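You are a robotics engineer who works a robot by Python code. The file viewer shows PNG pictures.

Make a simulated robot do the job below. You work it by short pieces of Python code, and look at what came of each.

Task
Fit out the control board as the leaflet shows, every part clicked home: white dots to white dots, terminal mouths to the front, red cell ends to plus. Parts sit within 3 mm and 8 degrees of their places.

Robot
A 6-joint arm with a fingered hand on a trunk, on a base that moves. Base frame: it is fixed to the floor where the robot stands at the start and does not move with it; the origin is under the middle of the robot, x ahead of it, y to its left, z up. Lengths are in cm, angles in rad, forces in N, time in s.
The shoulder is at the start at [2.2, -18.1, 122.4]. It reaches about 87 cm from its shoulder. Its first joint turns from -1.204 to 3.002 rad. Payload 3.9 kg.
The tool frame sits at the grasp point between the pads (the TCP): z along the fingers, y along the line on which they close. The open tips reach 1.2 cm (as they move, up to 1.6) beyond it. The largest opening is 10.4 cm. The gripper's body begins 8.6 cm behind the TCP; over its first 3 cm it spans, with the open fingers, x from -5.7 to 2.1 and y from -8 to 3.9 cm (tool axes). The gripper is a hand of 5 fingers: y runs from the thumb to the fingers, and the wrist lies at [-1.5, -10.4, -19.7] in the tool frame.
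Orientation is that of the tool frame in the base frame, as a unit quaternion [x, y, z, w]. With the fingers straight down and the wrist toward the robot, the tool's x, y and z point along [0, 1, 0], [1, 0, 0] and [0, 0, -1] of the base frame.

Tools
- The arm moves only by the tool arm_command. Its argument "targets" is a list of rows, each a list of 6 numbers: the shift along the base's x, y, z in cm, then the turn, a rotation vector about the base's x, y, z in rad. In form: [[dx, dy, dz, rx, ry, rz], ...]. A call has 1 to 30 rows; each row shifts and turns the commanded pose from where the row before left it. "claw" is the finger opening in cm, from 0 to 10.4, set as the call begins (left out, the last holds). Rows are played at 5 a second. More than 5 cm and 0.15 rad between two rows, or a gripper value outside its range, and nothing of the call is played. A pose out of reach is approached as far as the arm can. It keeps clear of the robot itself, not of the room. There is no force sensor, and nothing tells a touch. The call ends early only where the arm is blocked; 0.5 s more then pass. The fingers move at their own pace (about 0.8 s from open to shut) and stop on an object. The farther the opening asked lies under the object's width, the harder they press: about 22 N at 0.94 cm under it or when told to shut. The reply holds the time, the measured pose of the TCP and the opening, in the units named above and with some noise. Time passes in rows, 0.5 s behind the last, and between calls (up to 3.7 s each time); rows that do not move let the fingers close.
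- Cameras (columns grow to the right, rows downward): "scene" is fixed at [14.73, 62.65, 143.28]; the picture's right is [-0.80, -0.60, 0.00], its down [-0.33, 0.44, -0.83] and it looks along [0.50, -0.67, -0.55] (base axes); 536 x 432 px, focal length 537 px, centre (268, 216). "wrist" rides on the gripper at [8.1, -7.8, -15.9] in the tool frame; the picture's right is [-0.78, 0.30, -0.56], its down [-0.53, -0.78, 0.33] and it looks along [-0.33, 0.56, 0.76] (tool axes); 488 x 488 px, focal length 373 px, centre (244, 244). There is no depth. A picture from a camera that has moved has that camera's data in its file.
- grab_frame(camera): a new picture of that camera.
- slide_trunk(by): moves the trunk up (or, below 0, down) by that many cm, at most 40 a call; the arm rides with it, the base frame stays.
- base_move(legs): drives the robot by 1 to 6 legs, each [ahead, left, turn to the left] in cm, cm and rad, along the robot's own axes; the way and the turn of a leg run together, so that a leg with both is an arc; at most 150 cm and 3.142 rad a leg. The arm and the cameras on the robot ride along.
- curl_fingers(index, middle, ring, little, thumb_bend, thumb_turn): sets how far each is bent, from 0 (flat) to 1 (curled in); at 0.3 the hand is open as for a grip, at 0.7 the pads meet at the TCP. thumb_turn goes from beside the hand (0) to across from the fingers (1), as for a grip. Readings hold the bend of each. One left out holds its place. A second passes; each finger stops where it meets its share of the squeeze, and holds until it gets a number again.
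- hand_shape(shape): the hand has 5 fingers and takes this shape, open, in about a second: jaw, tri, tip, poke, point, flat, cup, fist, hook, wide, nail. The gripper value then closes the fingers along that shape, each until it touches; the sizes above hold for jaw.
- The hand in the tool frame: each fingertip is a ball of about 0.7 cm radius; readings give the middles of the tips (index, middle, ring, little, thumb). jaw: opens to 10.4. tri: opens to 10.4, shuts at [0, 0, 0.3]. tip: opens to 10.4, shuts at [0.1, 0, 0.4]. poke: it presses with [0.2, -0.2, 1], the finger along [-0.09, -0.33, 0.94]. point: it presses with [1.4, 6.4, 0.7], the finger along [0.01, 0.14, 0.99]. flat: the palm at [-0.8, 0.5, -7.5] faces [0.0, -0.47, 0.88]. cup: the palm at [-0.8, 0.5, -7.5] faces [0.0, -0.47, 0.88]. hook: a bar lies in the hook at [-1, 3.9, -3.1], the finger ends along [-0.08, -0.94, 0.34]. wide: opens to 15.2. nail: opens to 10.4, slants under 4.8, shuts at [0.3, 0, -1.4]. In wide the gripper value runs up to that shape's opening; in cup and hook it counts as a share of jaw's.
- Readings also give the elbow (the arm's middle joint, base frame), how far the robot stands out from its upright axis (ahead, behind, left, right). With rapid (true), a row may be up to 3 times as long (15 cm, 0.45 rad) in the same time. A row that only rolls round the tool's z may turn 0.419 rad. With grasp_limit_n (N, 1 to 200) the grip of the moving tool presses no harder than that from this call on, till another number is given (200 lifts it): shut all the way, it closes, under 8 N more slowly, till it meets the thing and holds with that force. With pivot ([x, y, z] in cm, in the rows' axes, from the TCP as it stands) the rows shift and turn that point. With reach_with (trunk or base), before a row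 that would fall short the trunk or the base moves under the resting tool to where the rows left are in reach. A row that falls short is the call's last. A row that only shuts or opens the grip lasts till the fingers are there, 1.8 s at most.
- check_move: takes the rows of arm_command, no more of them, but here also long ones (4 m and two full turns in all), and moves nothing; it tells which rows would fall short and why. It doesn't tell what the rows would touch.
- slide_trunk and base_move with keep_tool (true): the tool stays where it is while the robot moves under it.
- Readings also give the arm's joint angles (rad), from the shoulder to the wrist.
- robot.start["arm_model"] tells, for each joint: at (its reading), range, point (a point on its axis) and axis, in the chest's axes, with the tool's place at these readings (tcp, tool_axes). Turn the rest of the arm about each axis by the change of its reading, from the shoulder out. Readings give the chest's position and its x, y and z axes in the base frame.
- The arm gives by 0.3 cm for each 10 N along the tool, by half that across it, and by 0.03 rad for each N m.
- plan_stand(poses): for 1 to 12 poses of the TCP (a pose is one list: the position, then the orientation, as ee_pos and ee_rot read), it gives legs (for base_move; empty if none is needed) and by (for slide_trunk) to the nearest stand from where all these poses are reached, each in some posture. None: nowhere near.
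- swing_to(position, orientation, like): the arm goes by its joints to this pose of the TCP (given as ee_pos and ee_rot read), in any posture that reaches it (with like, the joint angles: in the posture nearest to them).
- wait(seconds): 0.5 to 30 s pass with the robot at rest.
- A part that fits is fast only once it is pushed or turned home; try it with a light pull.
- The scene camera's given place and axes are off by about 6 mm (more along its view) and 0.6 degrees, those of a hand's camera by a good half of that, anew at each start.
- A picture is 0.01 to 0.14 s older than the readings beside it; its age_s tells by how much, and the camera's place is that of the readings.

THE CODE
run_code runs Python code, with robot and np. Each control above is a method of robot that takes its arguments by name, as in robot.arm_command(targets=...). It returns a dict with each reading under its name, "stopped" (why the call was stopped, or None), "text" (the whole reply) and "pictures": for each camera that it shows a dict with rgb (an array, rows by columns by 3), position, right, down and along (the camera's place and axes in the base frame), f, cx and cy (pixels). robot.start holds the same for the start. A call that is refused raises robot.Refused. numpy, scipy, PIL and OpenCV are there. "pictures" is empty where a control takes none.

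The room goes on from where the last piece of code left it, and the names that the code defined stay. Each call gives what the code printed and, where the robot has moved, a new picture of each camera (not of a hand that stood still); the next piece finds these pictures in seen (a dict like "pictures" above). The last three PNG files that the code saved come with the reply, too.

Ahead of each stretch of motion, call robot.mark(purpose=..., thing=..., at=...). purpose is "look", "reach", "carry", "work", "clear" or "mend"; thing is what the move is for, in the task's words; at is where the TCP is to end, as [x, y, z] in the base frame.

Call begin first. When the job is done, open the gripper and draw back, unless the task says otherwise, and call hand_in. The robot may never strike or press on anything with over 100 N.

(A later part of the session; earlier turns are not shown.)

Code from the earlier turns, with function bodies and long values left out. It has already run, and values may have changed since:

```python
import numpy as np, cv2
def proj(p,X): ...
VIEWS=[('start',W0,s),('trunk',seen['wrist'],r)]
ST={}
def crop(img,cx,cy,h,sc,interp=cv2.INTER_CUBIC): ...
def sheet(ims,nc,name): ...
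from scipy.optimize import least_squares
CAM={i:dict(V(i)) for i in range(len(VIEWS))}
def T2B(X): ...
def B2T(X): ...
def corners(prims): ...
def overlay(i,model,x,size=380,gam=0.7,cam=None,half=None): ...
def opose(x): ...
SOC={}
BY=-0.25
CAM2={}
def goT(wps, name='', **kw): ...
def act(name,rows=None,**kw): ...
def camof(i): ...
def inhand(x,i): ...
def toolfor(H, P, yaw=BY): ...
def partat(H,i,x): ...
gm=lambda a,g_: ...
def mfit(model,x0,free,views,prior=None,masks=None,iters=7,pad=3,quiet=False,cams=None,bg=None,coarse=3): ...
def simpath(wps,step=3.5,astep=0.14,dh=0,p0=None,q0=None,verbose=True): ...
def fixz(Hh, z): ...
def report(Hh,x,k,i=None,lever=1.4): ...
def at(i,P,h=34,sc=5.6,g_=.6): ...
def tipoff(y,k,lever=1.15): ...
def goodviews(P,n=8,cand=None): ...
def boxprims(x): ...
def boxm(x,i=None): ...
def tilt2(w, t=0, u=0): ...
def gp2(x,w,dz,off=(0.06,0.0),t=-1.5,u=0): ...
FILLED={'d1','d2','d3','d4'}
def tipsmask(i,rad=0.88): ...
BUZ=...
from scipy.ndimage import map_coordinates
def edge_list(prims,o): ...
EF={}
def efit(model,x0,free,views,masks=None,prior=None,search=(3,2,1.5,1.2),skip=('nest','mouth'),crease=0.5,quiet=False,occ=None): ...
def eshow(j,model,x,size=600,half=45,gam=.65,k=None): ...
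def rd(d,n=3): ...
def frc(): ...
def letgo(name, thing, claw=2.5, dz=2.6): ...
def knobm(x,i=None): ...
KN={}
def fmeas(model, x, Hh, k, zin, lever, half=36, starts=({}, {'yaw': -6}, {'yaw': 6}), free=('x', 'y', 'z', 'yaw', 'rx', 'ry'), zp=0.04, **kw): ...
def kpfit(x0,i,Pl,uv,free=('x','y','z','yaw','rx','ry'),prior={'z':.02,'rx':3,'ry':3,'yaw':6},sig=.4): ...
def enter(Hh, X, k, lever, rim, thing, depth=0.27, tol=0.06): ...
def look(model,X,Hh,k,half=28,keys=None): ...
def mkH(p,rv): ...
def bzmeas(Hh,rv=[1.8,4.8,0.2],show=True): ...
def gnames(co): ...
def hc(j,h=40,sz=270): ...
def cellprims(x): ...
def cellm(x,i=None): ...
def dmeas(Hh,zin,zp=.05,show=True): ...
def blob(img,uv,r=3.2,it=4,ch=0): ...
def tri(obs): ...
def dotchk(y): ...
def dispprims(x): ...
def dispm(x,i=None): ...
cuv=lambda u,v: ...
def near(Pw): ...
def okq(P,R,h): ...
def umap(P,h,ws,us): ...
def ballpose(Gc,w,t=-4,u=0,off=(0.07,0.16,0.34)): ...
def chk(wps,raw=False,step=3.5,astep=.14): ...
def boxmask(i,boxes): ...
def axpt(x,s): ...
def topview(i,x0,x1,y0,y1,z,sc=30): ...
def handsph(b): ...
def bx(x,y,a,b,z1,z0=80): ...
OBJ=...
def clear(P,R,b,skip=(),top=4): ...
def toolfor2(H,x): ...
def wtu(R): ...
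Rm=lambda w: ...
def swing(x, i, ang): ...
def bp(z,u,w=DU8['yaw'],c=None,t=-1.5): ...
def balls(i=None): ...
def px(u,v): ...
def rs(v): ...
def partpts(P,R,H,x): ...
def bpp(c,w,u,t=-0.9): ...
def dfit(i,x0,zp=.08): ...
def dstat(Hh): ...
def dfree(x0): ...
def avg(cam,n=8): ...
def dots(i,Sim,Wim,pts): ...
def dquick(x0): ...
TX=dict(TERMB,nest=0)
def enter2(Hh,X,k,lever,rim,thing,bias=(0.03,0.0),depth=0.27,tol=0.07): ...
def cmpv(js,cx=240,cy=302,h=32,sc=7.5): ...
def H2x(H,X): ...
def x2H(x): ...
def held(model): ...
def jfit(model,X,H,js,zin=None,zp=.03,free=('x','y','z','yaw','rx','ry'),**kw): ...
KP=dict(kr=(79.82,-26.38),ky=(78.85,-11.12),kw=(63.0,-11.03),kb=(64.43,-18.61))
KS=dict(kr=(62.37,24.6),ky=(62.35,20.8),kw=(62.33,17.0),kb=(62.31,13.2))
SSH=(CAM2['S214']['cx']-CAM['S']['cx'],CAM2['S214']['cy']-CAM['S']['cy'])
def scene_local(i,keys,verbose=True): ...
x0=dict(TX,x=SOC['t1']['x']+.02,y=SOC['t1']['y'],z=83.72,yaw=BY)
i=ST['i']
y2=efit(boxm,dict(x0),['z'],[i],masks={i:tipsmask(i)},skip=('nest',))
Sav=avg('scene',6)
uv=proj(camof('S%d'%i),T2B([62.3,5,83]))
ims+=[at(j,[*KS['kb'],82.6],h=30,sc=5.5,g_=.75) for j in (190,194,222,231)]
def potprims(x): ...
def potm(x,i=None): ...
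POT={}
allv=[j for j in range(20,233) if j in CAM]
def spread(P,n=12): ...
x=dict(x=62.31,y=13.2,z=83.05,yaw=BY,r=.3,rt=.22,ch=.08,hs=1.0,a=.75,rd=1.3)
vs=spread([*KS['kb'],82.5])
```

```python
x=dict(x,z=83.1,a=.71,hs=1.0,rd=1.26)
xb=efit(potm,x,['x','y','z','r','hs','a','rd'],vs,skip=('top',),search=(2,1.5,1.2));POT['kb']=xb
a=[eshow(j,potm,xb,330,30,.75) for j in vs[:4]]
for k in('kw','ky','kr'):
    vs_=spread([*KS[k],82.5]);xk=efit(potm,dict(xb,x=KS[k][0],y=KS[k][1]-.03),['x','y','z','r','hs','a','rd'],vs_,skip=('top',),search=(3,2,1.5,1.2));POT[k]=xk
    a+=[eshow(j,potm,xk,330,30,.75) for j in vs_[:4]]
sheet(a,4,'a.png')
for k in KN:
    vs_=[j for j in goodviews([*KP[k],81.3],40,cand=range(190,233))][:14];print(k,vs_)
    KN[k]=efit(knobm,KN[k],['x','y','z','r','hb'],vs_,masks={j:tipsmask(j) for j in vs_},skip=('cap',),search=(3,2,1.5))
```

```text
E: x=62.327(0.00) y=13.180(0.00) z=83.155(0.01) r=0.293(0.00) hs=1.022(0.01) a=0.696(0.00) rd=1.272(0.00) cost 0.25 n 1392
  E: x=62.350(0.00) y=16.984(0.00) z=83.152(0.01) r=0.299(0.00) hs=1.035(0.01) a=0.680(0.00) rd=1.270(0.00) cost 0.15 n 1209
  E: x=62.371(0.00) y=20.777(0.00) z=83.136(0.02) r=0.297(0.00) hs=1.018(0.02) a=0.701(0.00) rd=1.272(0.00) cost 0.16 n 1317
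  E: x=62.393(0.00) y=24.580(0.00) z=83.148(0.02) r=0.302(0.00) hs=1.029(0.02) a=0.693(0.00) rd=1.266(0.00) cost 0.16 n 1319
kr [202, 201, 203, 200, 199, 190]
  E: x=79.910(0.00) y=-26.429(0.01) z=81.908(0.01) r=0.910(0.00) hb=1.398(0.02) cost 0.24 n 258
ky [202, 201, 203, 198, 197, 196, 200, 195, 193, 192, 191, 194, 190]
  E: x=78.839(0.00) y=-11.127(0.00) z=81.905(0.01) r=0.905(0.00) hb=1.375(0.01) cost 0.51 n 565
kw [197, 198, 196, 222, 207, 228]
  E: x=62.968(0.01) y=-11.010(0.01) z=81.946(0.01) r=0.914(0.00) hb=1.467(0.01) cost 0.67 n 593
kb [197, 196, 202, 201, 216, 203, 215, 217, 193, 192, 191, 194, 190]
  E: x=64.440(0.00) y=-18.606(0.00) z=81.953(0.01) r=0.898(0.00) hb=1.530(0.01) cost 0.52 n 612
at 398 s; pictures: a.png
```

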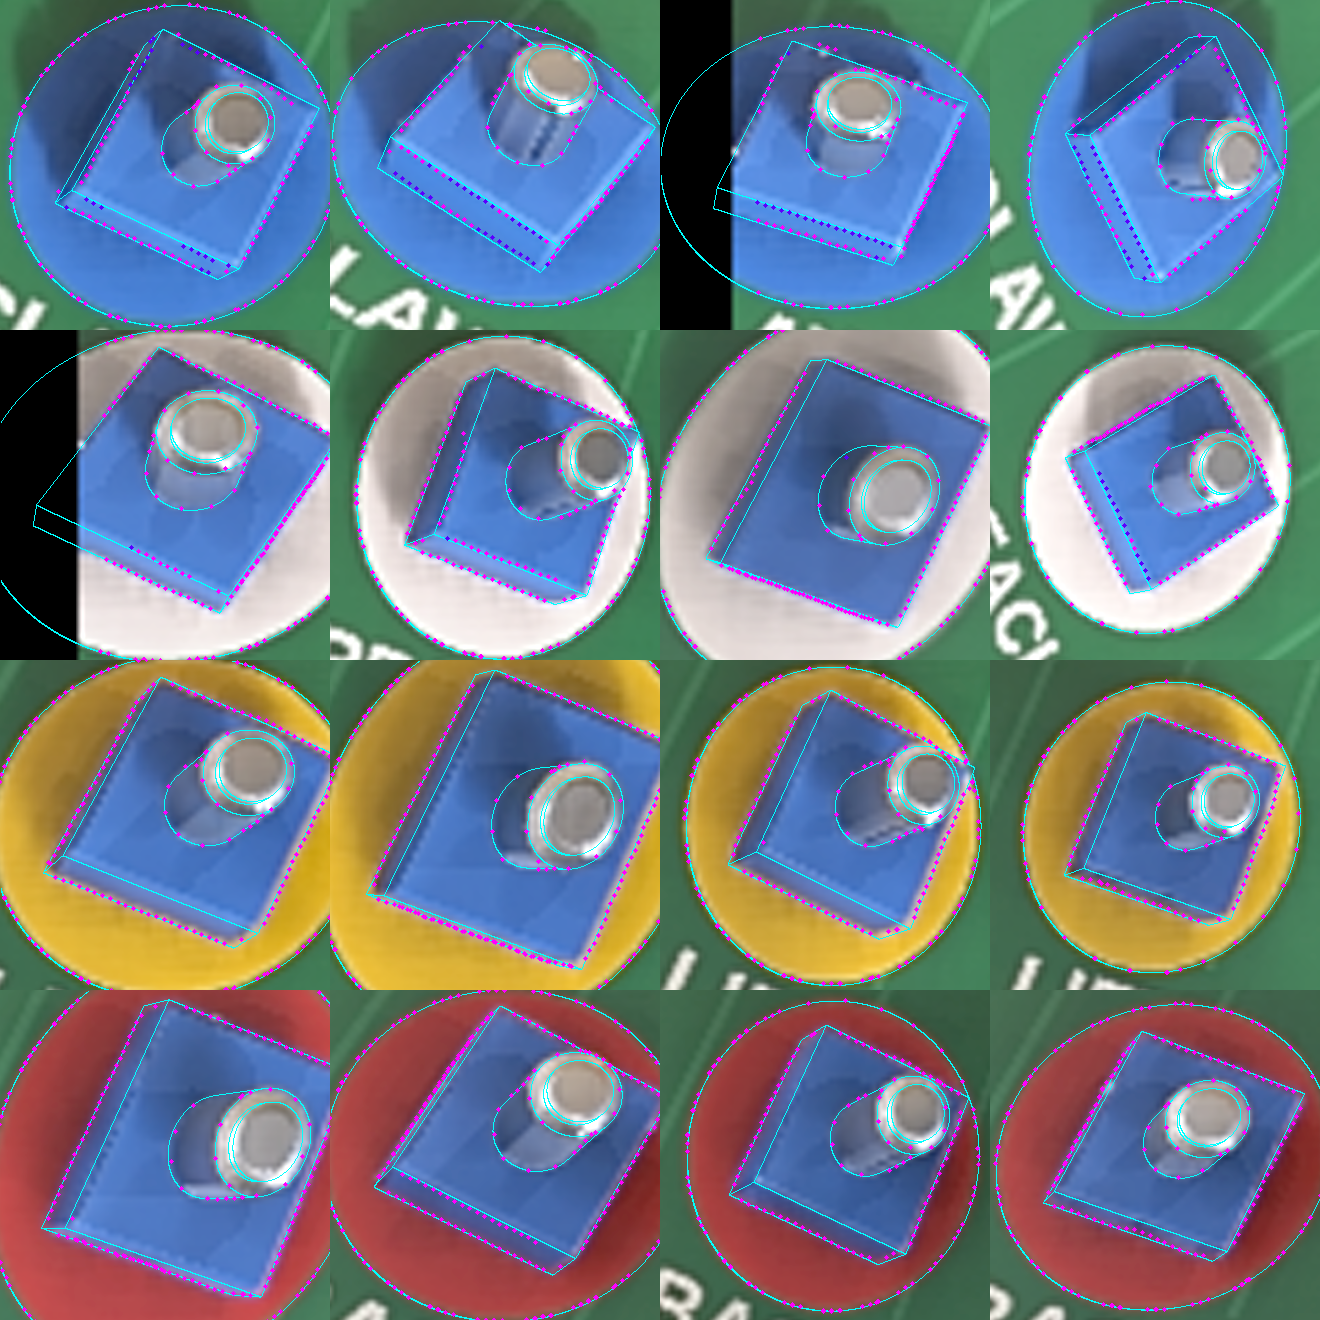

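```python
for k in KN:KN[k]=dict(KN[k],z=81.92,hb=1.46,r=.905,ch=.12)
for k in POT:SOC[k]=dict(x=POT[k]['x'],y=POT[k]['y'],z=83.13)
sheet([overlay(j,knobm,KN[k],440,.75,cam=CAM[j],half=h_) for j,k,h_ in((196,'kw',95),(196,'kb',55),(202,'ky',45),(203,'kr',30),(215,'kw',32),(226,'kr',30))],3,'a.png')
OBJ['tA']=bx(75.03,-26.39,.65,1.1,81.2);OBJ['tB']=bx(66.08,-7.1,.65,1.1,81.2)
OBJ.update(t1=bx(62.28,7.18,.66,1.06,83.72),t2=bx(62.26,2.57,.66,1.06,83.72),disp=bx(66.28,7.45,1.26,1.98,83.22),f2=bx(66.32,13.15,.5,1.03,83.7),f1=bx(66.33,16.94,.5,1.03,83.7),r2=bx(66.36,20.75,.85,1.0,83.95),r1=bx(66.38,24.56,.85,1.0,83.95),drv=bx(70.35,18.8,.85,6.8,83.72),proc=bx(70.28,7.44,.95,2.3,83.35))
for k in KN:
    for w_ in(0,-15,-30,-45,-60):
        G_=gp2(KN[k],w_,-0.07,off=(0.1,0.17),t=-2);print(k,w_,okq(*G_,46.6) and np.round(okq(*G_,46.6),2),clear(*G_,2.05,skip=(k,),top=3))
```

```text
kr 0 [0.12 0.64] [(1.16, 'mat', 'thumb'), (1.26, 'tA', 'thumbT'), (1.78, 'leaflet', 'indexT')]
kr -15 [0.18 0.68] [(1.16, 'mat', 'thumb'), (1.29, 'tA', 'thumbT'), (1.85, 'leaflet', 'indexT')]
kr -30 [0.23 0.77] [(1.16, 'mat', 'thumb'), (1.45, 'tA', 'thumbT'), (2.02, 'leaflet', 'indexT')]
kr -45 [0.25 0.81] [(1.16, 'mat', 'thumb'), (1.8, 'tA', 'thumbT'), (2.29, 'leaflet', 'indexT')]
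kr -60 [0.24 0.77] [(1.16, 'mat', 'thumb'), (2.32, 'tA', 'thumbT'), (2.62, 'leaflet', 'indexT')]
ky 0 [0.29 0.74] [(-0.11, 'cA', 'thumbT'), (1.16, 'mat', 'thumb'), (1.74, 'cB', 'ring')]
ky -15 [0.34 0.67] [(-0.08, 'cA', 'thumbT'), (1.16, 'mat', 'thumb'), (1.72, 'cB', 'ring')]
ky -30 [0.36 0.61] [(0.09, 'cA', 'thumbT'), (1.16, 'mat', 'thumb'), (1.45, 'cB', 'indexT')]
ky -45 [0.35 0.57] [(0.4, 'cA', 'thumbT'), (0.95, 'cB', 'indexT'), (1.16, 'mat', 'thumb')]
ky -60 [0.32 0.55] [(0.54, 'cB', 'indexT'), (0.82, 'cA', 'thumbT'), (1.16, 'mat', 'thumb')]
kw 0 [0.16 0.27] [(-0.13, 'n1', 'indexT'), (1.16, 'mat', 'thumb'), (2.14, 'nr', 'thumbT')]
kw -15 [0.24 0.41] [(-0.06, 'n1', 'indexT'), (1.16, 'mat', 'thumb'), (2.72, 'nr', 'ring')]
kw -30 [0.28 0.54] [(0.11, 'n1', 'indexT'), (1.16, 'mat', 'thumb'), (2.38, 'nr', 'indexT')]
kw -45 [0.31 0.47] [(0.39, 'n1', 'indexT'), (1.16, 'mat', 'thumb'), (1.9, 'nr', 'indexT')]
kw -60 [0.32 0.35] [(0.78, 'n1', 'indexT'), (1.16, 'mat', 'thumb'), (1.41, 'nr', 'indexT')]
kb 0 None [(-0.59, 'nr', 'thumbT'), (1.16, 'mat', 'thumb'), (2.51, 'n6', 'indexT')]
kb -15 None [(-0.56, 'nr', 'thumbT'), (1.16, 'mat', 'thumb'), (2.29, 'n4', 'indexT')]
kb -30 [0.15 0.25] [(-0.4, 'nr', 'thumbT'), (1.16, 'mat', 'thumb'), (1.82, 'n4', 'indexT')]
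kb -45 [0.2  0.42] [(-0.12, 'nr', 'thumbT'), (1.16, 'mat', 'thumb'), (1.43, 'n4', 'indexT')]
kb -60 [0.23 0.51] [(0.29, 'nr', 'thumbT'), (1.13, 'n4', 'indexT'), (1.16, 'mat', 'thumb')]
at 398 s; pictures: a.png
```

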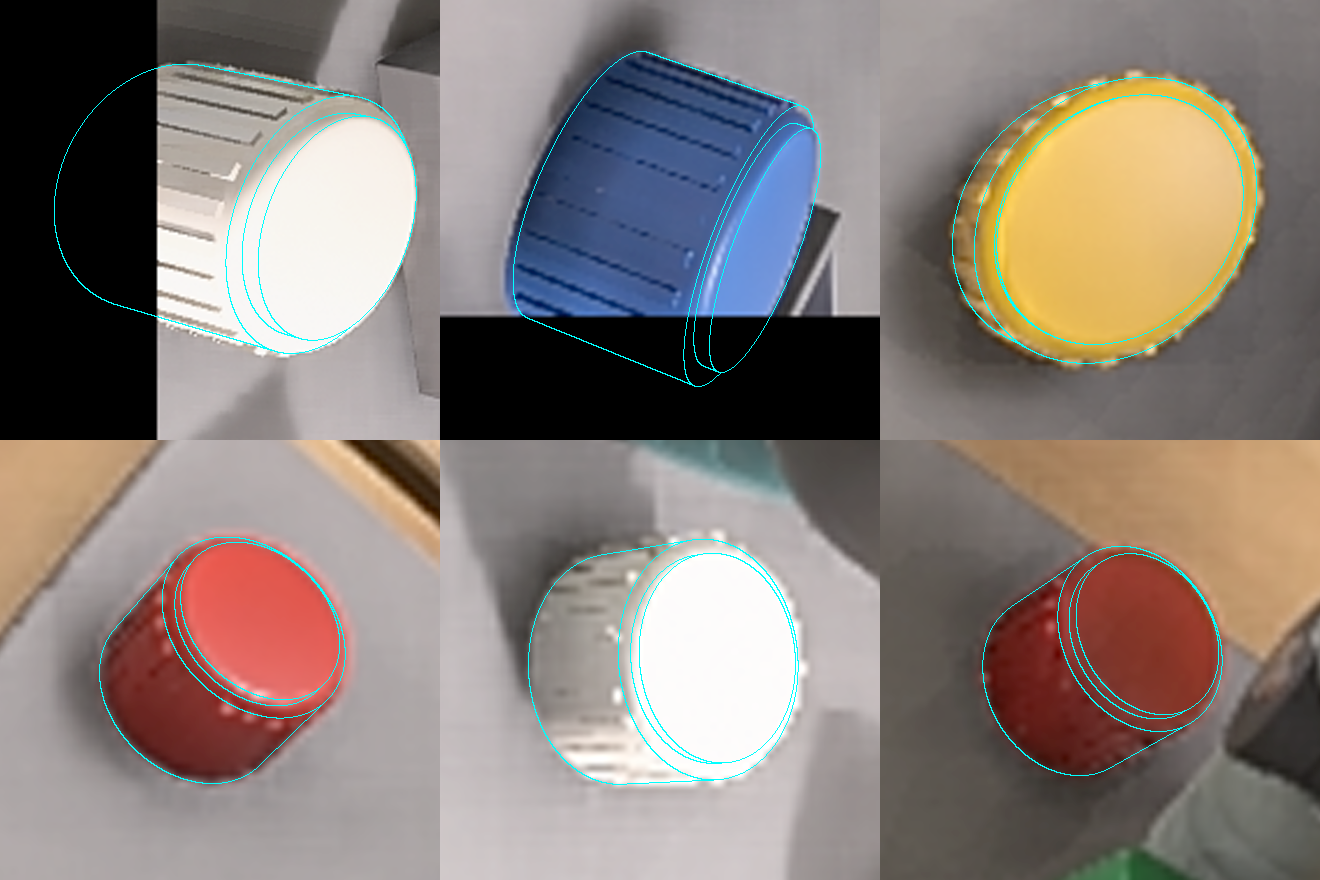

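```python
KNAME=dict(kr='red knob',ky='yellow knob',kw='white knob',kb='blue knob')
def kover(k,w,via,claw=2.6,hover=2.2,dry=False,step=3.5):
    GP=gp2(KN[k],w,-0.06,off=(0.1,0.17),t=-2);wps=via+[(GP[0]+[0,0,hover],GP[1])];Q=simpath(wps+[GP]);print(chk(wps+[GP]))
    if dry or Q is None:return
    robot.mark(purpose='reach',thing=KNAME[k],at=T2B(GP[0]).tolist())
    goT(wps,'over '+k,claw=claw,extra=1,astep=.14,step=step)
    i=ST['i'];y=efit(knobm,KN[k],['x','y'],[i],masks={i:tipsmask(i)},skip=('cap',));ym=mfit(knobm,KN[k],['x','y'],[i],masks={i:tipsmask(i)},iters=4)
    sheet([eshow(i,knobm,y,600,45)],1,'a.png');print(ST['r']['fingertips'][0],ST['r']['fingertips'][4]);return dict(y,x=(y['x']+ym['x'])/2,y=(y['y']+ym['y'])/2)
kr=kover('kr',-20,[([63.2,4.8,86.6],tilt2(-3,0,0)),([77.5,-22.5,85.6],tilt2(-18,-2,0))])
```

```text
rows 13 sig 0.18 lim 0.53 body 0.14 maxstep 0.16 end [-0.338  0.924  1.149  0.322 -0.58   1.232]
(13, 'every row is in reach')
  loc [23, 0, 0, 0] med 0.14 out 0 [ 0.031 -0.04   0.03 ] [ 0.4  0.5 -0.6]
over kr #233 t 401.1 T-tcp [ 79.748 -26.272  84.138] err [0.16  0.11  0.967] rot [ -0.84  -1.87 -20.14] w 2.73 idx [0.13 1.97 0.37] th [ 0.   -2.1   0.31] stop None
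  E: x=79.935(0.01) y=-26.424(0.01) cost 0.19 n 29
x=79.929 y=-26.434 rms 8.1 [233]
[0.13, 1.97, 0.37] [0.0, -2.1, 0.31]
at 401 s; pictures: scene, wrist, a.png
```

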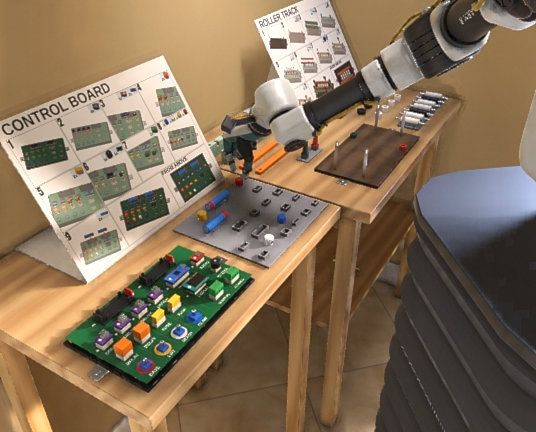

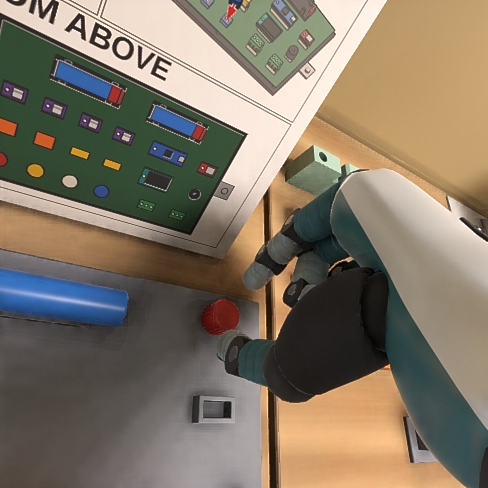

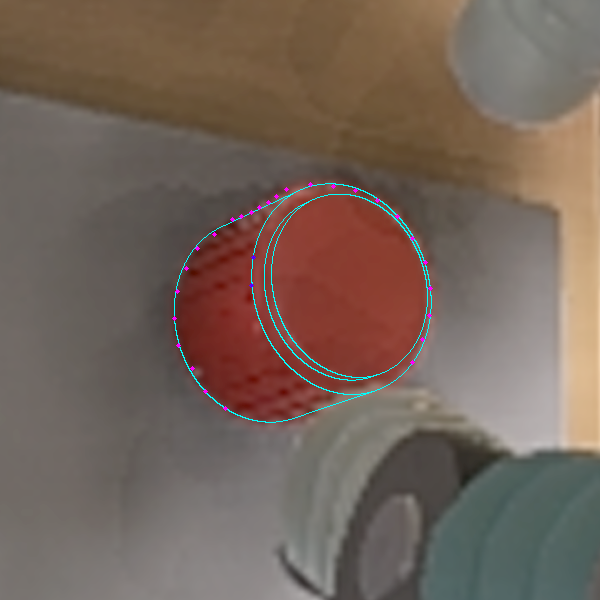

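```python
Sav=avg('scene',10);CAM2['SA']=dict(camof('S233'),rgb=np.clip(Sav+.5,0,255).astype(np.uint8));CAM2['SA']['cx'],CAM2['SA']['cy']=CAM['S']['cx']+SSH[0],CAM['S']['cy']+SSH[1]
def termsock(x,i=None):
    P=boxprims(dict(x,nest=0));g=x['z']-x['hb']-x['zr']
    P+=[('box',(-x['na'],-x['nb'],-x['hb']-g-x['nh']),(x['na'],x['nb'],-x['hb']-g),'sock'),('box',(-.3,-.75,-x['hb']-max(g,0)-.01),(.3,.75,-x['hb']),'plug')]
    return (*opose(x),P)
ims=[]
for k in('t1','t2'):
    x=dict(TX,x=SOC[k]['x'],y=SOC[k]['y'],z=83.72,yaw=BY,zr=82.31,na=.66,nb=1.11,nh=.75)
    y=efit(termsock,x,['x','y','z'],['SA'],skip=('mouth','screw','plug'),search=(1.5,1.2));ims.append(eshow('SA',termsock,y,500,14))
    ym=mfit(termsock,x,['x','y','z'],['SA'],iters=6,coarse=1)
sheet(ims,2,'b.png')
def kgrab(k,x,w,dest,force=14,lift=3.2,tol=(.13,.25,.15),dz=-0.06):
    GP=gp2(x,w,dz,off=(0.1,0.17),t=-2);d0=B2T(ST['p'])[2]-GP[0][2]
    goT([(GP[0]+[0,0,d0*.6],GP[1]),GP],'at '+k,step=1.1,extra=1)
    i=ST['i'];y=efit(knobm,x,['x','y'],[i],masks={i:tipsmask(i)},prior={'x':.05,'y':.05},skip=('cap',))
    want=GP[1].T@(T2B([x['x'],x['y'],x['z']])-T2B(GP[0]));got,Rh=inhand(dict(y,yaw=w),i);d=got-want;print('  grasp error in tool axes',d,'got',got,'ez %.2f'%(ST['p'][2]-ST['cp'][2]))
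    rows=[[0.]*6]
    if (np.abs(d)>tol).any():
        v=ST['R']@(d*0.7);robot.arm_command(targets=[[float(a) for a in v]+[0.,0,0]]);ST['cp']=ST['cp']+v;print('  corrected');got=got-0.7*d
    robot.mark(purpose='carry',thing=KNAME[k],at=T2B(dest).tolist())
    act('lift '+k,[[0.]*6,[0,0,.1*lift,0,0,0],[0,0,.35*lift,0,0,0],[0,0,.55*lift,0,0,0]],claw=0.0,grasp_limit_n=force)
    i=ST['i'];out=[]
    for s in((0,0),(.12,0),(-.12,0),(0,.12),(0,-.12)):
        H0_=(np.array([got[0]+s[0],0.15+s[1],got[2]]),Rh);Hk,yk=jfit(knobm,x,H0_,[i],free=('x','y','z','rx','ry'),skip=('cap',),quiet=True,search=(4,3,2,1.5,1.2));out.append((yk['cost'],Hk,yk,EF['ob']))
    out.sort(key=lambda a:a[0]);_,Hk,yk,EF['ob']=out[0];print('  costs',[round(o[0],2) for o in out],'in hand',rd({q:yk[q] for q in('x','y','z','rx','ry')}),'as grasped',rd({q:H2x((got,Rh),x)[q] for q in('x','y','z','rx','ry')}))
    print('  ',ST['r']['width'],ST['r']['fingertips'][0],ST['r']['fingertips'][4]);scene_local(i,[])
    sheet([eshow(i,held(knobm),yk,700,40),eshow('S%d'%i,held(knobm),yk,700,14)],2,'a.png');return Hk,(got,Rh)
H_k,H_k0=kgrab('kr',kr,-20,[SOC['kr']['x'],SOC['kr']['y'],83.6])
```

```text
E: x=62.204(0.04) y=7.324(0.05) z=83.907(0.06) cost 0.20 n 39
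x=62.205 y=7.330 z=83.867 rms 11.0 ['SA']
  E: x=62.186(0.04) y=2.709(0.07) z=83.923(0.08) cost 0.44 n 35
x=62.227 y=2.699 z=83.766 rms 11.8 ['SA']
  loc [18, 0, 0, 0] med 0.12 out 0 [-0.054  0.032  0.017] [ 1.1  0.4 -1.2]
at kr #234 t 402.3 T-tcp [ 79.779 -26.578  81.759] err [ 0.201 -0.003  0.873] rot [ -0.2   -2.18 -19.54] w 2.73 idx [0.13 1.97 0.37] th [-0.02 -2.14  0.31] stop None
  E: x=79.907(0.01) y=-26.438(0.01) cost 0.59 n 42
  grasp error in tool axes [ 0.075 -0.093 -0.097] got [ 0.175  0.079 -0.157] ez 0.87
  loc [21, 0, 0, 0] med 0.13 out 0 [-0.043  0.058  0.022] [-0.1  1.   0.5]
lift kr #235 t 405.3 T-tcp [ 79.623 -26.726  84.813] err [ 0.045 -0.151  0.726] rot [ -0.26  -2.18 -19.69] w 1.23 idx [0.12 1.11 0.42] th [ 0.02 -1.61  0.27] stop None
  costs [np.float64(0.23), np.float64(0.26), np.float64(0.26), np.float64(0.27), np.float64(0.27)] in hand {'x': 0.357, 'y': -0.003, 'z': -0.161, 'rx': -0.658, 'ry': 1.533} as grasped {'x': 0.175, 'y': 0.079, 'z': -0.157, 'rx': -0.188, 'ry': 2.171}
   1.23 [0.12, 1.11, 0.42] [0.02, -1.61, 0.27]
at 405 s; pictures: scene, wrist, b.png, a.png
```

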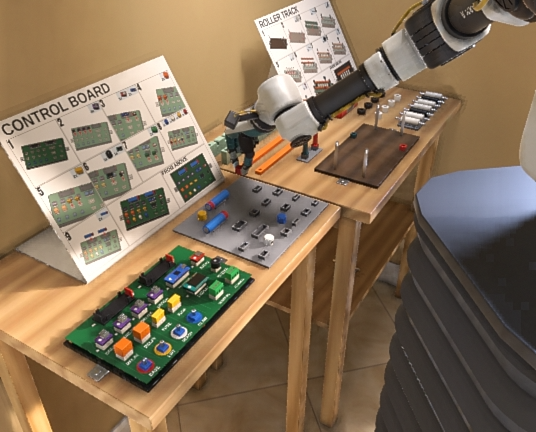

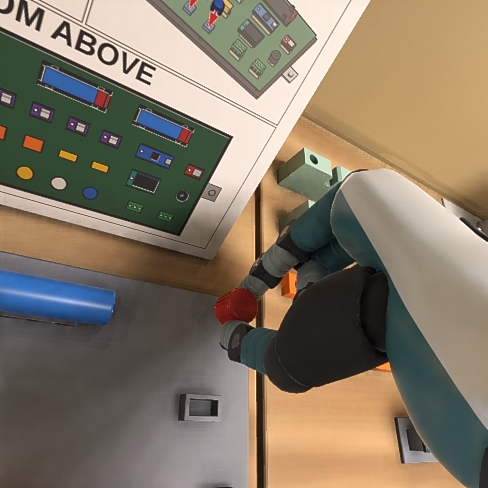

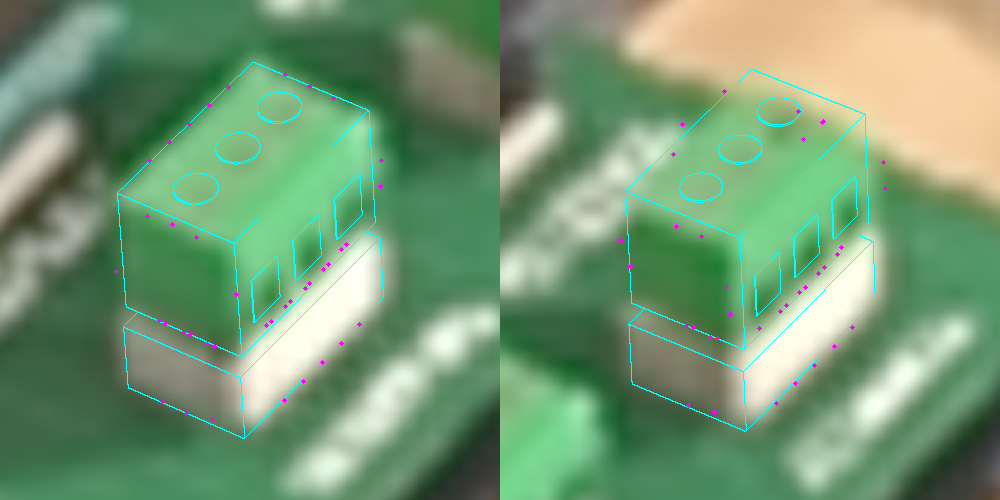

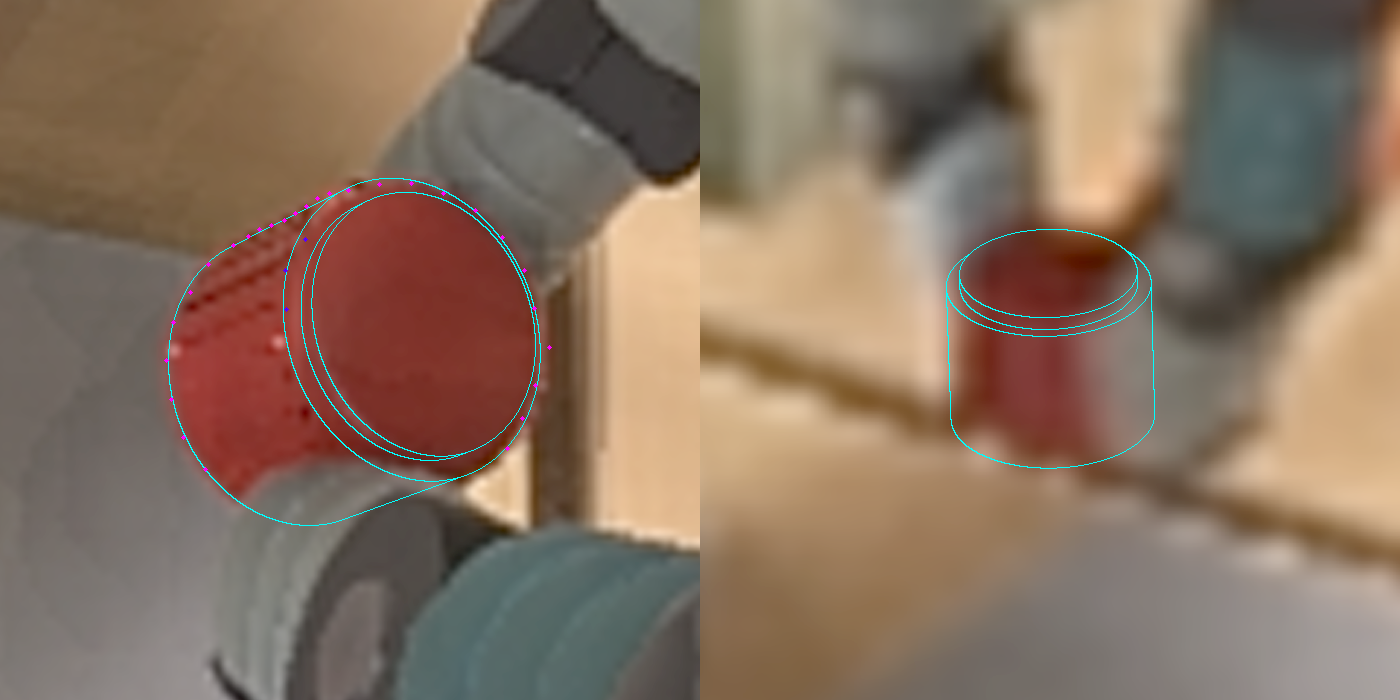

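```python
fr=robot.grab_frame(camera='wrist');print(fr.keys(),fr.get('time_s'),fr['pictures']['wrist'].get('age_s'))
im=fr['pictures']['wrist']['rgb']
ims=[gm(crop(a,238,305,36,6.5),.7) for a in(CAM[234]['rgb'],CAM[235]['rgb'],im)]
g=[cv2.cvtColor(a,cv2.COLOR_RGB2GRAY) for a in ims[-2:]];ims.append(np.dstack([g[0],g[1],g[1]]))
ims+=[gm(crop(CAM[j]['rgb'],238,305,36,6.5),.7) for j in(160,164)]
sheet(ims,3,'a.png')
for j in range(159,172):print(j,VIEWS[j][0],VIEWS[j][2]['time_s'],VIEWS[j][2]['width'],VIEWS[j][2]['fingertips'][0],VIEWS[j][2]['fingertips'][4])
print(rd(BUZ))
```

```text
dict_keys(['stopped', 'text', 'taken', 'pictures']) None 0.042
159 at buz 282.3 2.38 [-0.04, 1.87, 0.36] [-0.08, -2.03, 0.23]
160 lift buz 284.2 1.36 [0.21, 1.24, 0.42] [-0.11, -1.49, 0.32]
161 carry buz 285.8 1.21 [0.11, 1.3, 0.41] [-0.02, -1.42, 0.34]
162 turn 287.4 1.21 [0.11, 1.3, 0.41] [-0.02, -1.42, 0.34]
163 lower buz 288.6 1.21 [0.11, 1.3, 0.41] [-0.02, -1.42, 0.34]
164 centre 289.2 1.21 [0.11, 1.3, 0.41] [-0.02, -1.42, 0.34]
165 centre 289.7 1.21 [0.11, 1.3, 0.41] [-0.02, -1.42, 0.34]
166 into mouth 290.8 1.24 [0.32, 1.24, 0.42] [-0.05, -1.28, 0.26]
167 slide 291.8 1.18 [0.32, 1.24, 0.42] [0.12, -1.43, 0.33]
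168 recentre 292.5 1.18 [0.32, 1.24, 0.42] [0.22, -1.34, 0.24]
169 into mouth 293.6 1.17 [0.32, 1.24, 0.42] [0.22, -1.34, 0.24]
170 push 294.3 1.12 [0.15, 1.23, 0.39] [0.22, -1.34, 0.24]
171 push 295.2 1.11 [0.15, 1.23, 0.39] [0.17, -1.3, 0.27]
{'x': 61.495, 'y': -27.822, 'z': 82.403, 'yaw': -0.3, 'rx': 0, 'ry': 0, 'r': 0.873, 'hb': 1.21, 'dr': 0.21, 'nest': 1, 'na': 0.545, 'nb': 0.75, 'nh': 0.75, 'rms': 6.232}
at 405 s; pictures: a.png
```

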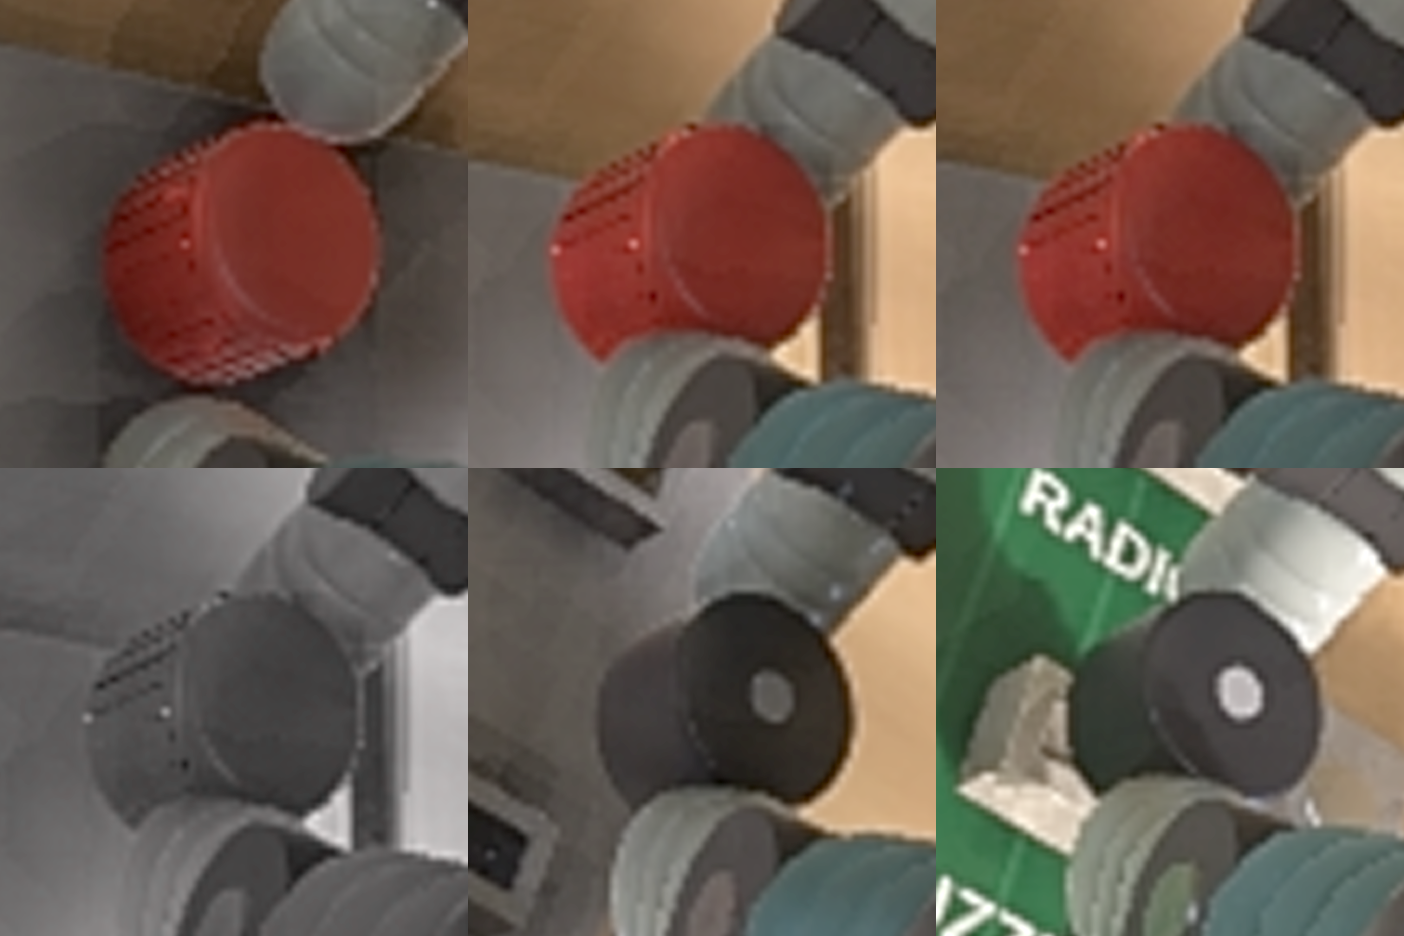

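```python
r=robot.wait(seconds=0.5);print(r['time_s'],r['width'],r['fingertips'])
im2=avg('wrist',3)
def shift(a,b,box):
    x0,x1,y0,y1=box;A=a[y0:y1,x0:x1].astype(np.float32);best=[]
    ga=(A[...,0]-A[...,1]);gb=(b[...,0].astype(np.float32)-b[...,1])
    def rs(v):
        Y_,X_=np.mgrid[y0:y1,x0:x1];return (map_coordinates(gb,[Y_+v[1],X_+v[0]],order=3)*v[2]+v[3]-ga).ravel()
    return least_squares(rs,[0,0,1,0],diff_step=None,x_scale=[.1,.1,.01,1]).x
print(shift(im,im2,(210,262,284,318)))
ims=[gm(crop(a,238,305,36,6.5),.7) for a in(im,im2.astype(np.uint8))]
g=[cv2.cvtColor(a,cv2.COLOR_RGB2GRAY) for a in ims[-2:]];ims.append(np.dstack([g[0],g[1],g[1]]));sheet(ims,3,'a.png')
```

```text
405.8 1.23 [[0.12, 1.11, 0.42], [-0.74, -0.12, -5.92], [-2.61, -0.48, -6.51], [-3.71, -0.58, -7.14], [0.02, -1.61, 0.27]]
[-0.002  0.001  1.016 -0.28 ]
at 406 s; pictures: scene, wrist, a.png
```

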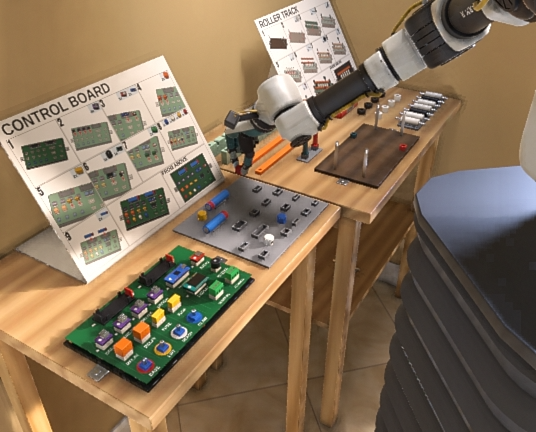

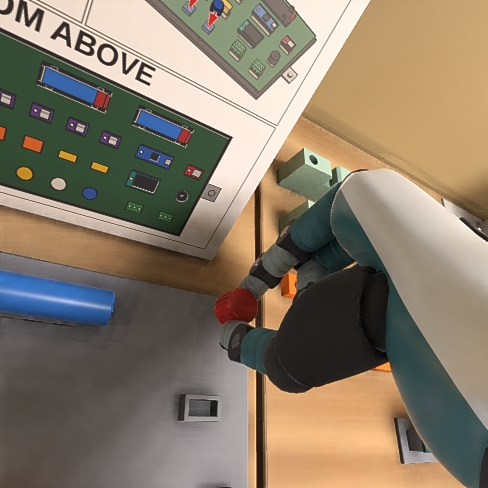

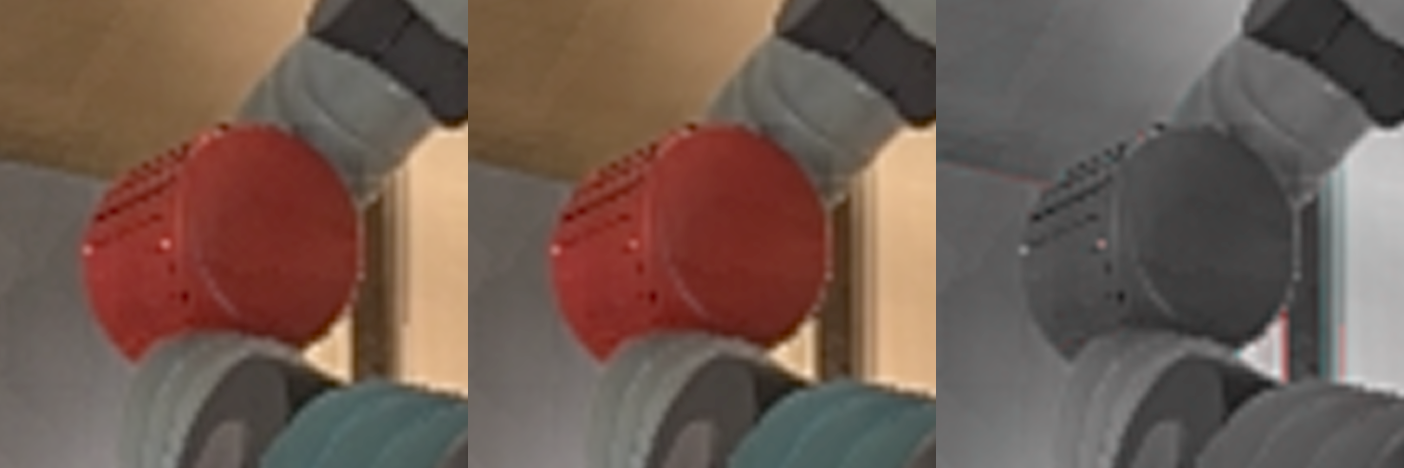

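```python
KRIM=83.13+1.47
def ktool(H,k,top,w):
    # tool pose with hand yaw about w that holds the knob upright over shaft k
    x=H2x(H,KN[k]);P_,R_=toolfor(H,[SOC[k]['x'],SOC[k]['y'],top],0);w0=wtu(R_)['w']
    return toolfor(H,[SOC[k]['x'],SOC[k]['y'],top],w-w0)
def kmeas(H,k,js,zin,show=True):
    out=[]
    for s in((0,0),(.1,0),(-.1,0),(0,.1),(0,-.1)):
        Hk,yk=jfit(knobm,KN[k],(H[0]+[s[0],s[1],0],H[1]),js,zin=zin,free=('x','y','z','rx','ry'),skip=('cap',),quiet=True);out.append((yk['cost'],Hk,yk,EF['ob']))
    out.sort(key=lambda a:a[0]);_,Hk,yk,EF['ob']=out[0];print('  costs',[round(float(o[0]),2) for o in out],'in hand',rd({q:yk[q] for q in('x','y','z','rx','ry')}))
    Hk=fixz(Hk,zin);y=report(Hk,KN[k],k,lever=1.46);i=ST['i'];scene_local(i,[]);print('  ',ST['r']['width'],ST['r']['fingertips'][0],ST['r']['fingertips'][4],'F %.1f'%frc())
    if show:
        def ov(j,half):
            c=camof(j);a=np.ascontiguousarray(eshow(j,knobm,y,700,half));pos,R_o,pr=knobm(y,j);uv=proj(c,corners(pr)@R_o.T+pos);m_=(uv.min(0)+uv.max(0))/2;sc=700/(2*half)
            pos,R_o,pr=potm(POT[k],j)
            for A,B_,vis,nm in edge_list(pr,(c['position']-pos)@R_o):
                if vis:u=(proj(c,np.array([A,B_])@R_o.T+pos)-m_+half)*sc;cv2.line(a,tuple(u[0].astype(int)),tuple(u[1].astype(int)),(255,0,0),1)
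            return a
        sheet([ov(i,48),ov('S%d'%i,16)],2,'a.png')
    return y,Hk
Pn=ktool(H_k,'kr',KRIM,82);print(Pn[0],wtu(Pn[1]))
wps=[([78.3,-23,86.2],tilt2(-12,-2,0)),([66.5,11,86.6],tilt2(55,-2,0)),(Pn[0]+[0.3,-1.5,1.7],Pn[1]),(Pn[0]+[0,0,1.1],Pn[1])]
print(chk(wps));Q_=simpath(wps)
if Q_ is not None:
    robot.mark(purpose='carry',thing='red knob',at=T2B(Pn[0]-[0,0,1]).tolist())
    goT(wps,'carry kr',extra=1,astep=.14);ST['ez']=ST['p'][2]-ST['cp'][2]
    y,H_k=kmeas(H_k,'kr',[ST['i']],-0.16)
```

```text
[62.745 24.537 84.436] {'w': np.float64(82.0), 'u': np.float64(0.6), 't': np.float64(-1.5)}
(17, 'every row is in reach')
rows 17 sig 0.13 lim 0.48 body 0.25 maxstep 0.20 end [ 0.145  0.165  1.679  0.607 -1.31  -0.703]
  loc [0, 4, 0, 0] med 0.25 out 0 [-0.012 -0.095 -0.063] [-1.1  0.5 -1.4]
carry kr #236 t 410.2 T-tcp [63.178 24.673 85.751] err [ 0.478 -0.016  0.942] rot [ 2.56 -0.53 81.61] w 1.17 idx [0.12 1.11 0.42] th [ 0.08 -1.46  0.31] stop None
  costs [0.29, 0.29, 0.29, 0.29, 0.29] in hand {'x': 0.369, 'y': 0.061, 'z': -0.17, 'rx': -0.902, 'ry': 2.997}
  part at 62.830 24.785 85.923  tip off 0.419 0.180  rx 0.6 ry 1.1 yaw 81.2
   1.17 [0.12, 1.11, 0.42] [0.08, -1.46, 0.31] F 0.0
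at 410 s; pictures: scene, wrist, a.png
```

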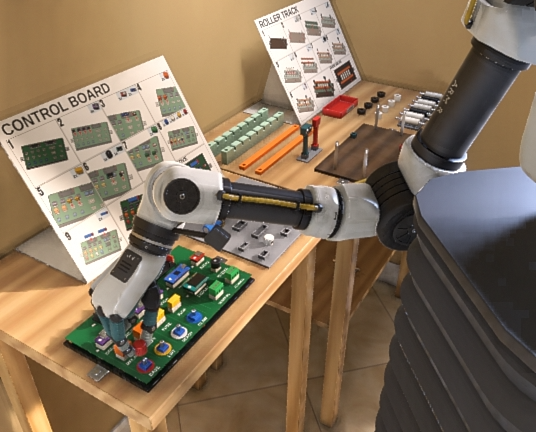

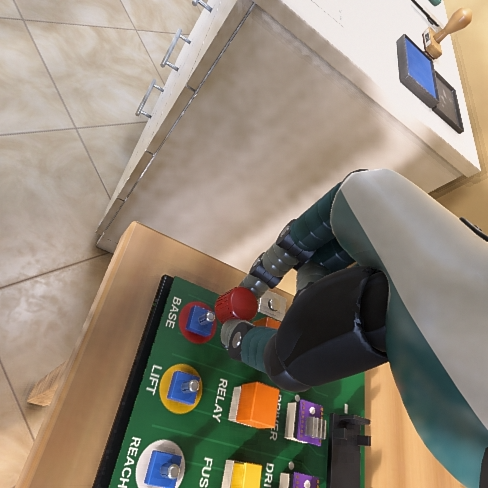

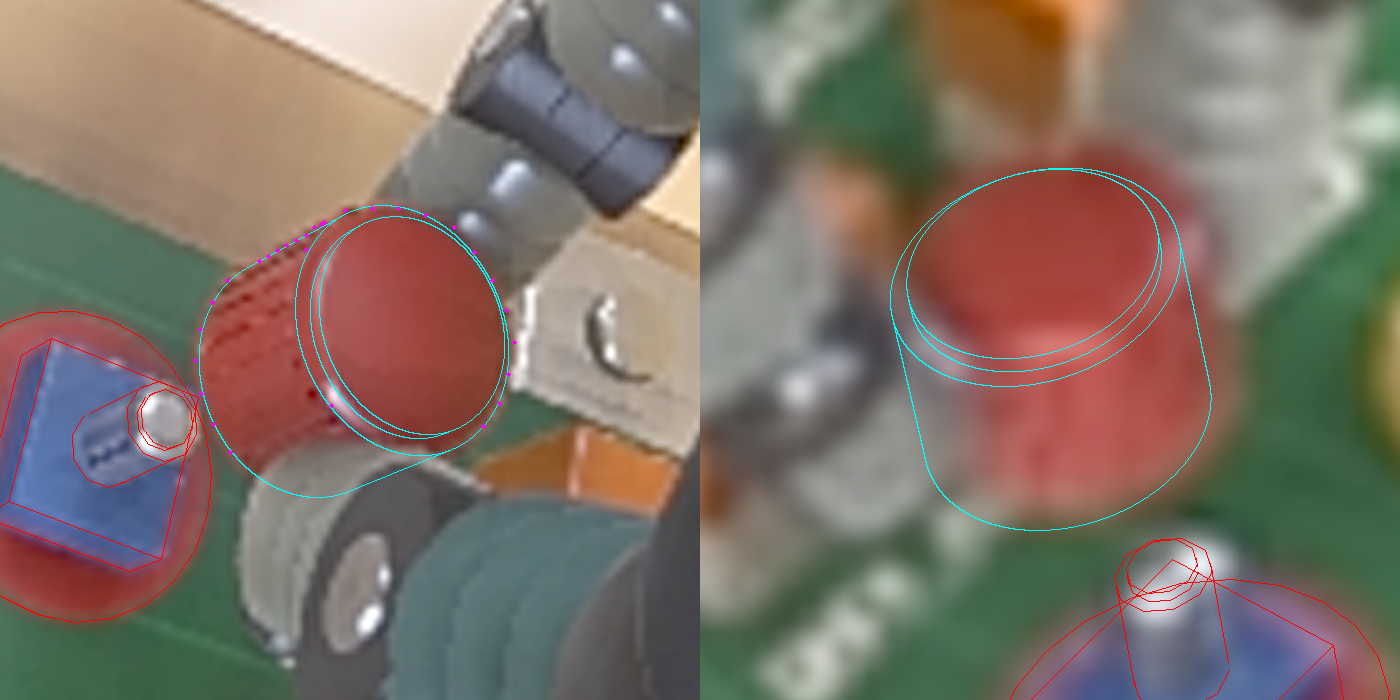

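```python
def kloc(k,H,zin,keys=None,nav=5):
    # knob against its shaft, in the wrist picture and an averaged scene picture
    i=ST['i'];yk=partat(H,i,KN[k]);km=np.zeros((488,488),np.uint8);c=CAM[i];pos,R_o,pr=knobm(yk,i)
    ring=np.array([[.98*np.cos(a),.98*np.sin(a),z] for a in np.linspace(0,6.28,24) for z in(0,-1.5)])@R_o.T+pos
    cv2.fillConvexPoly(km,cv2.convexHull(np.round(proj(c,ring)*8-4).astype(np.int32)),1,shift=3);m=km|tipsmask(i,.95);D=[]
    keys=keys or [q for q in POT if q not in FILLED and abs(POT[q]['y']-POT[k]['y'])<4.5]
    for q in keys:
        try:
            y=efit(potm,POT[q],['x','y'],[i],masks={i:m},skip=('top',),quiet=True,search=(2,1.5,1.2));n=sum((ob[5]>0).sum() for ob in EF['ob'])
            if n>25:D.append([y['x']-POT[q]['x'],y['y']-POT[q]['y'],n*(2 if q==k else 1)])
        except Exception as e:pass
    D=np.array(D);d=(D[:,:2]*D[:,2:]).sum(0)/D[:,2].sum() if len(D) else np.zeros(2);e=tipoff(yk,k,1.46)-d
    print('  pots seen shifted by',np.round(D,2).tolist(),'-> tip off',np.round(e,3),'top %.2f'%yk['z'])
    return e,d
e,d=kloc('kr',H_k,-0.16)
Sav=avg('scene',6);i=ST['i'];CAM2['SA']=dict(camof('S%d'%i),rgb=np.clip(Sav+.5,0,255).astype(np.uint8));c=CAM2['SA'];Ds=[]
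for q in('ky','kw','kb'):
    y_=efit(potm,POT[q],['x','y'],['SA'],skip=('top','shaft','pot'),quiet=True,search=(2,1.5,1.2));Ds.append(proj(c,opose(y_)[0])-proj(c,opose(POT[q])[0]))
print(np.round(Ds,2));SSK=np.array([c['cx']-CAM['S']['cx'],c['cy']-CAM['S']['cy']])+Ds[0];c['cx']+=Ds[0][0];c['cy']+=Ds[0][1]
yk=partat(H_k,i,KN['kr']);yk=dict(yk,x=yk['x']-d[0],y=yk['y']-d[1])
EF['ob']=[];sheet([overlay('SA',knobm,yk,700,.7,cam=c,half=16),overlay('SA',potm,POT['kr'],700,.7,cam=c,half=16)],2,'a.png')
```

```text
pots seen shifted by [[0.01, 0.01, 117.0], [0.02, 0.0, 194.0]] -> tip off [0.4   0.175] top 85.92
[[ 0.14  0.24]
 [-0.13 -0.16]
 [-0.    0.13]]
at 410 s; pictures: a.png
```

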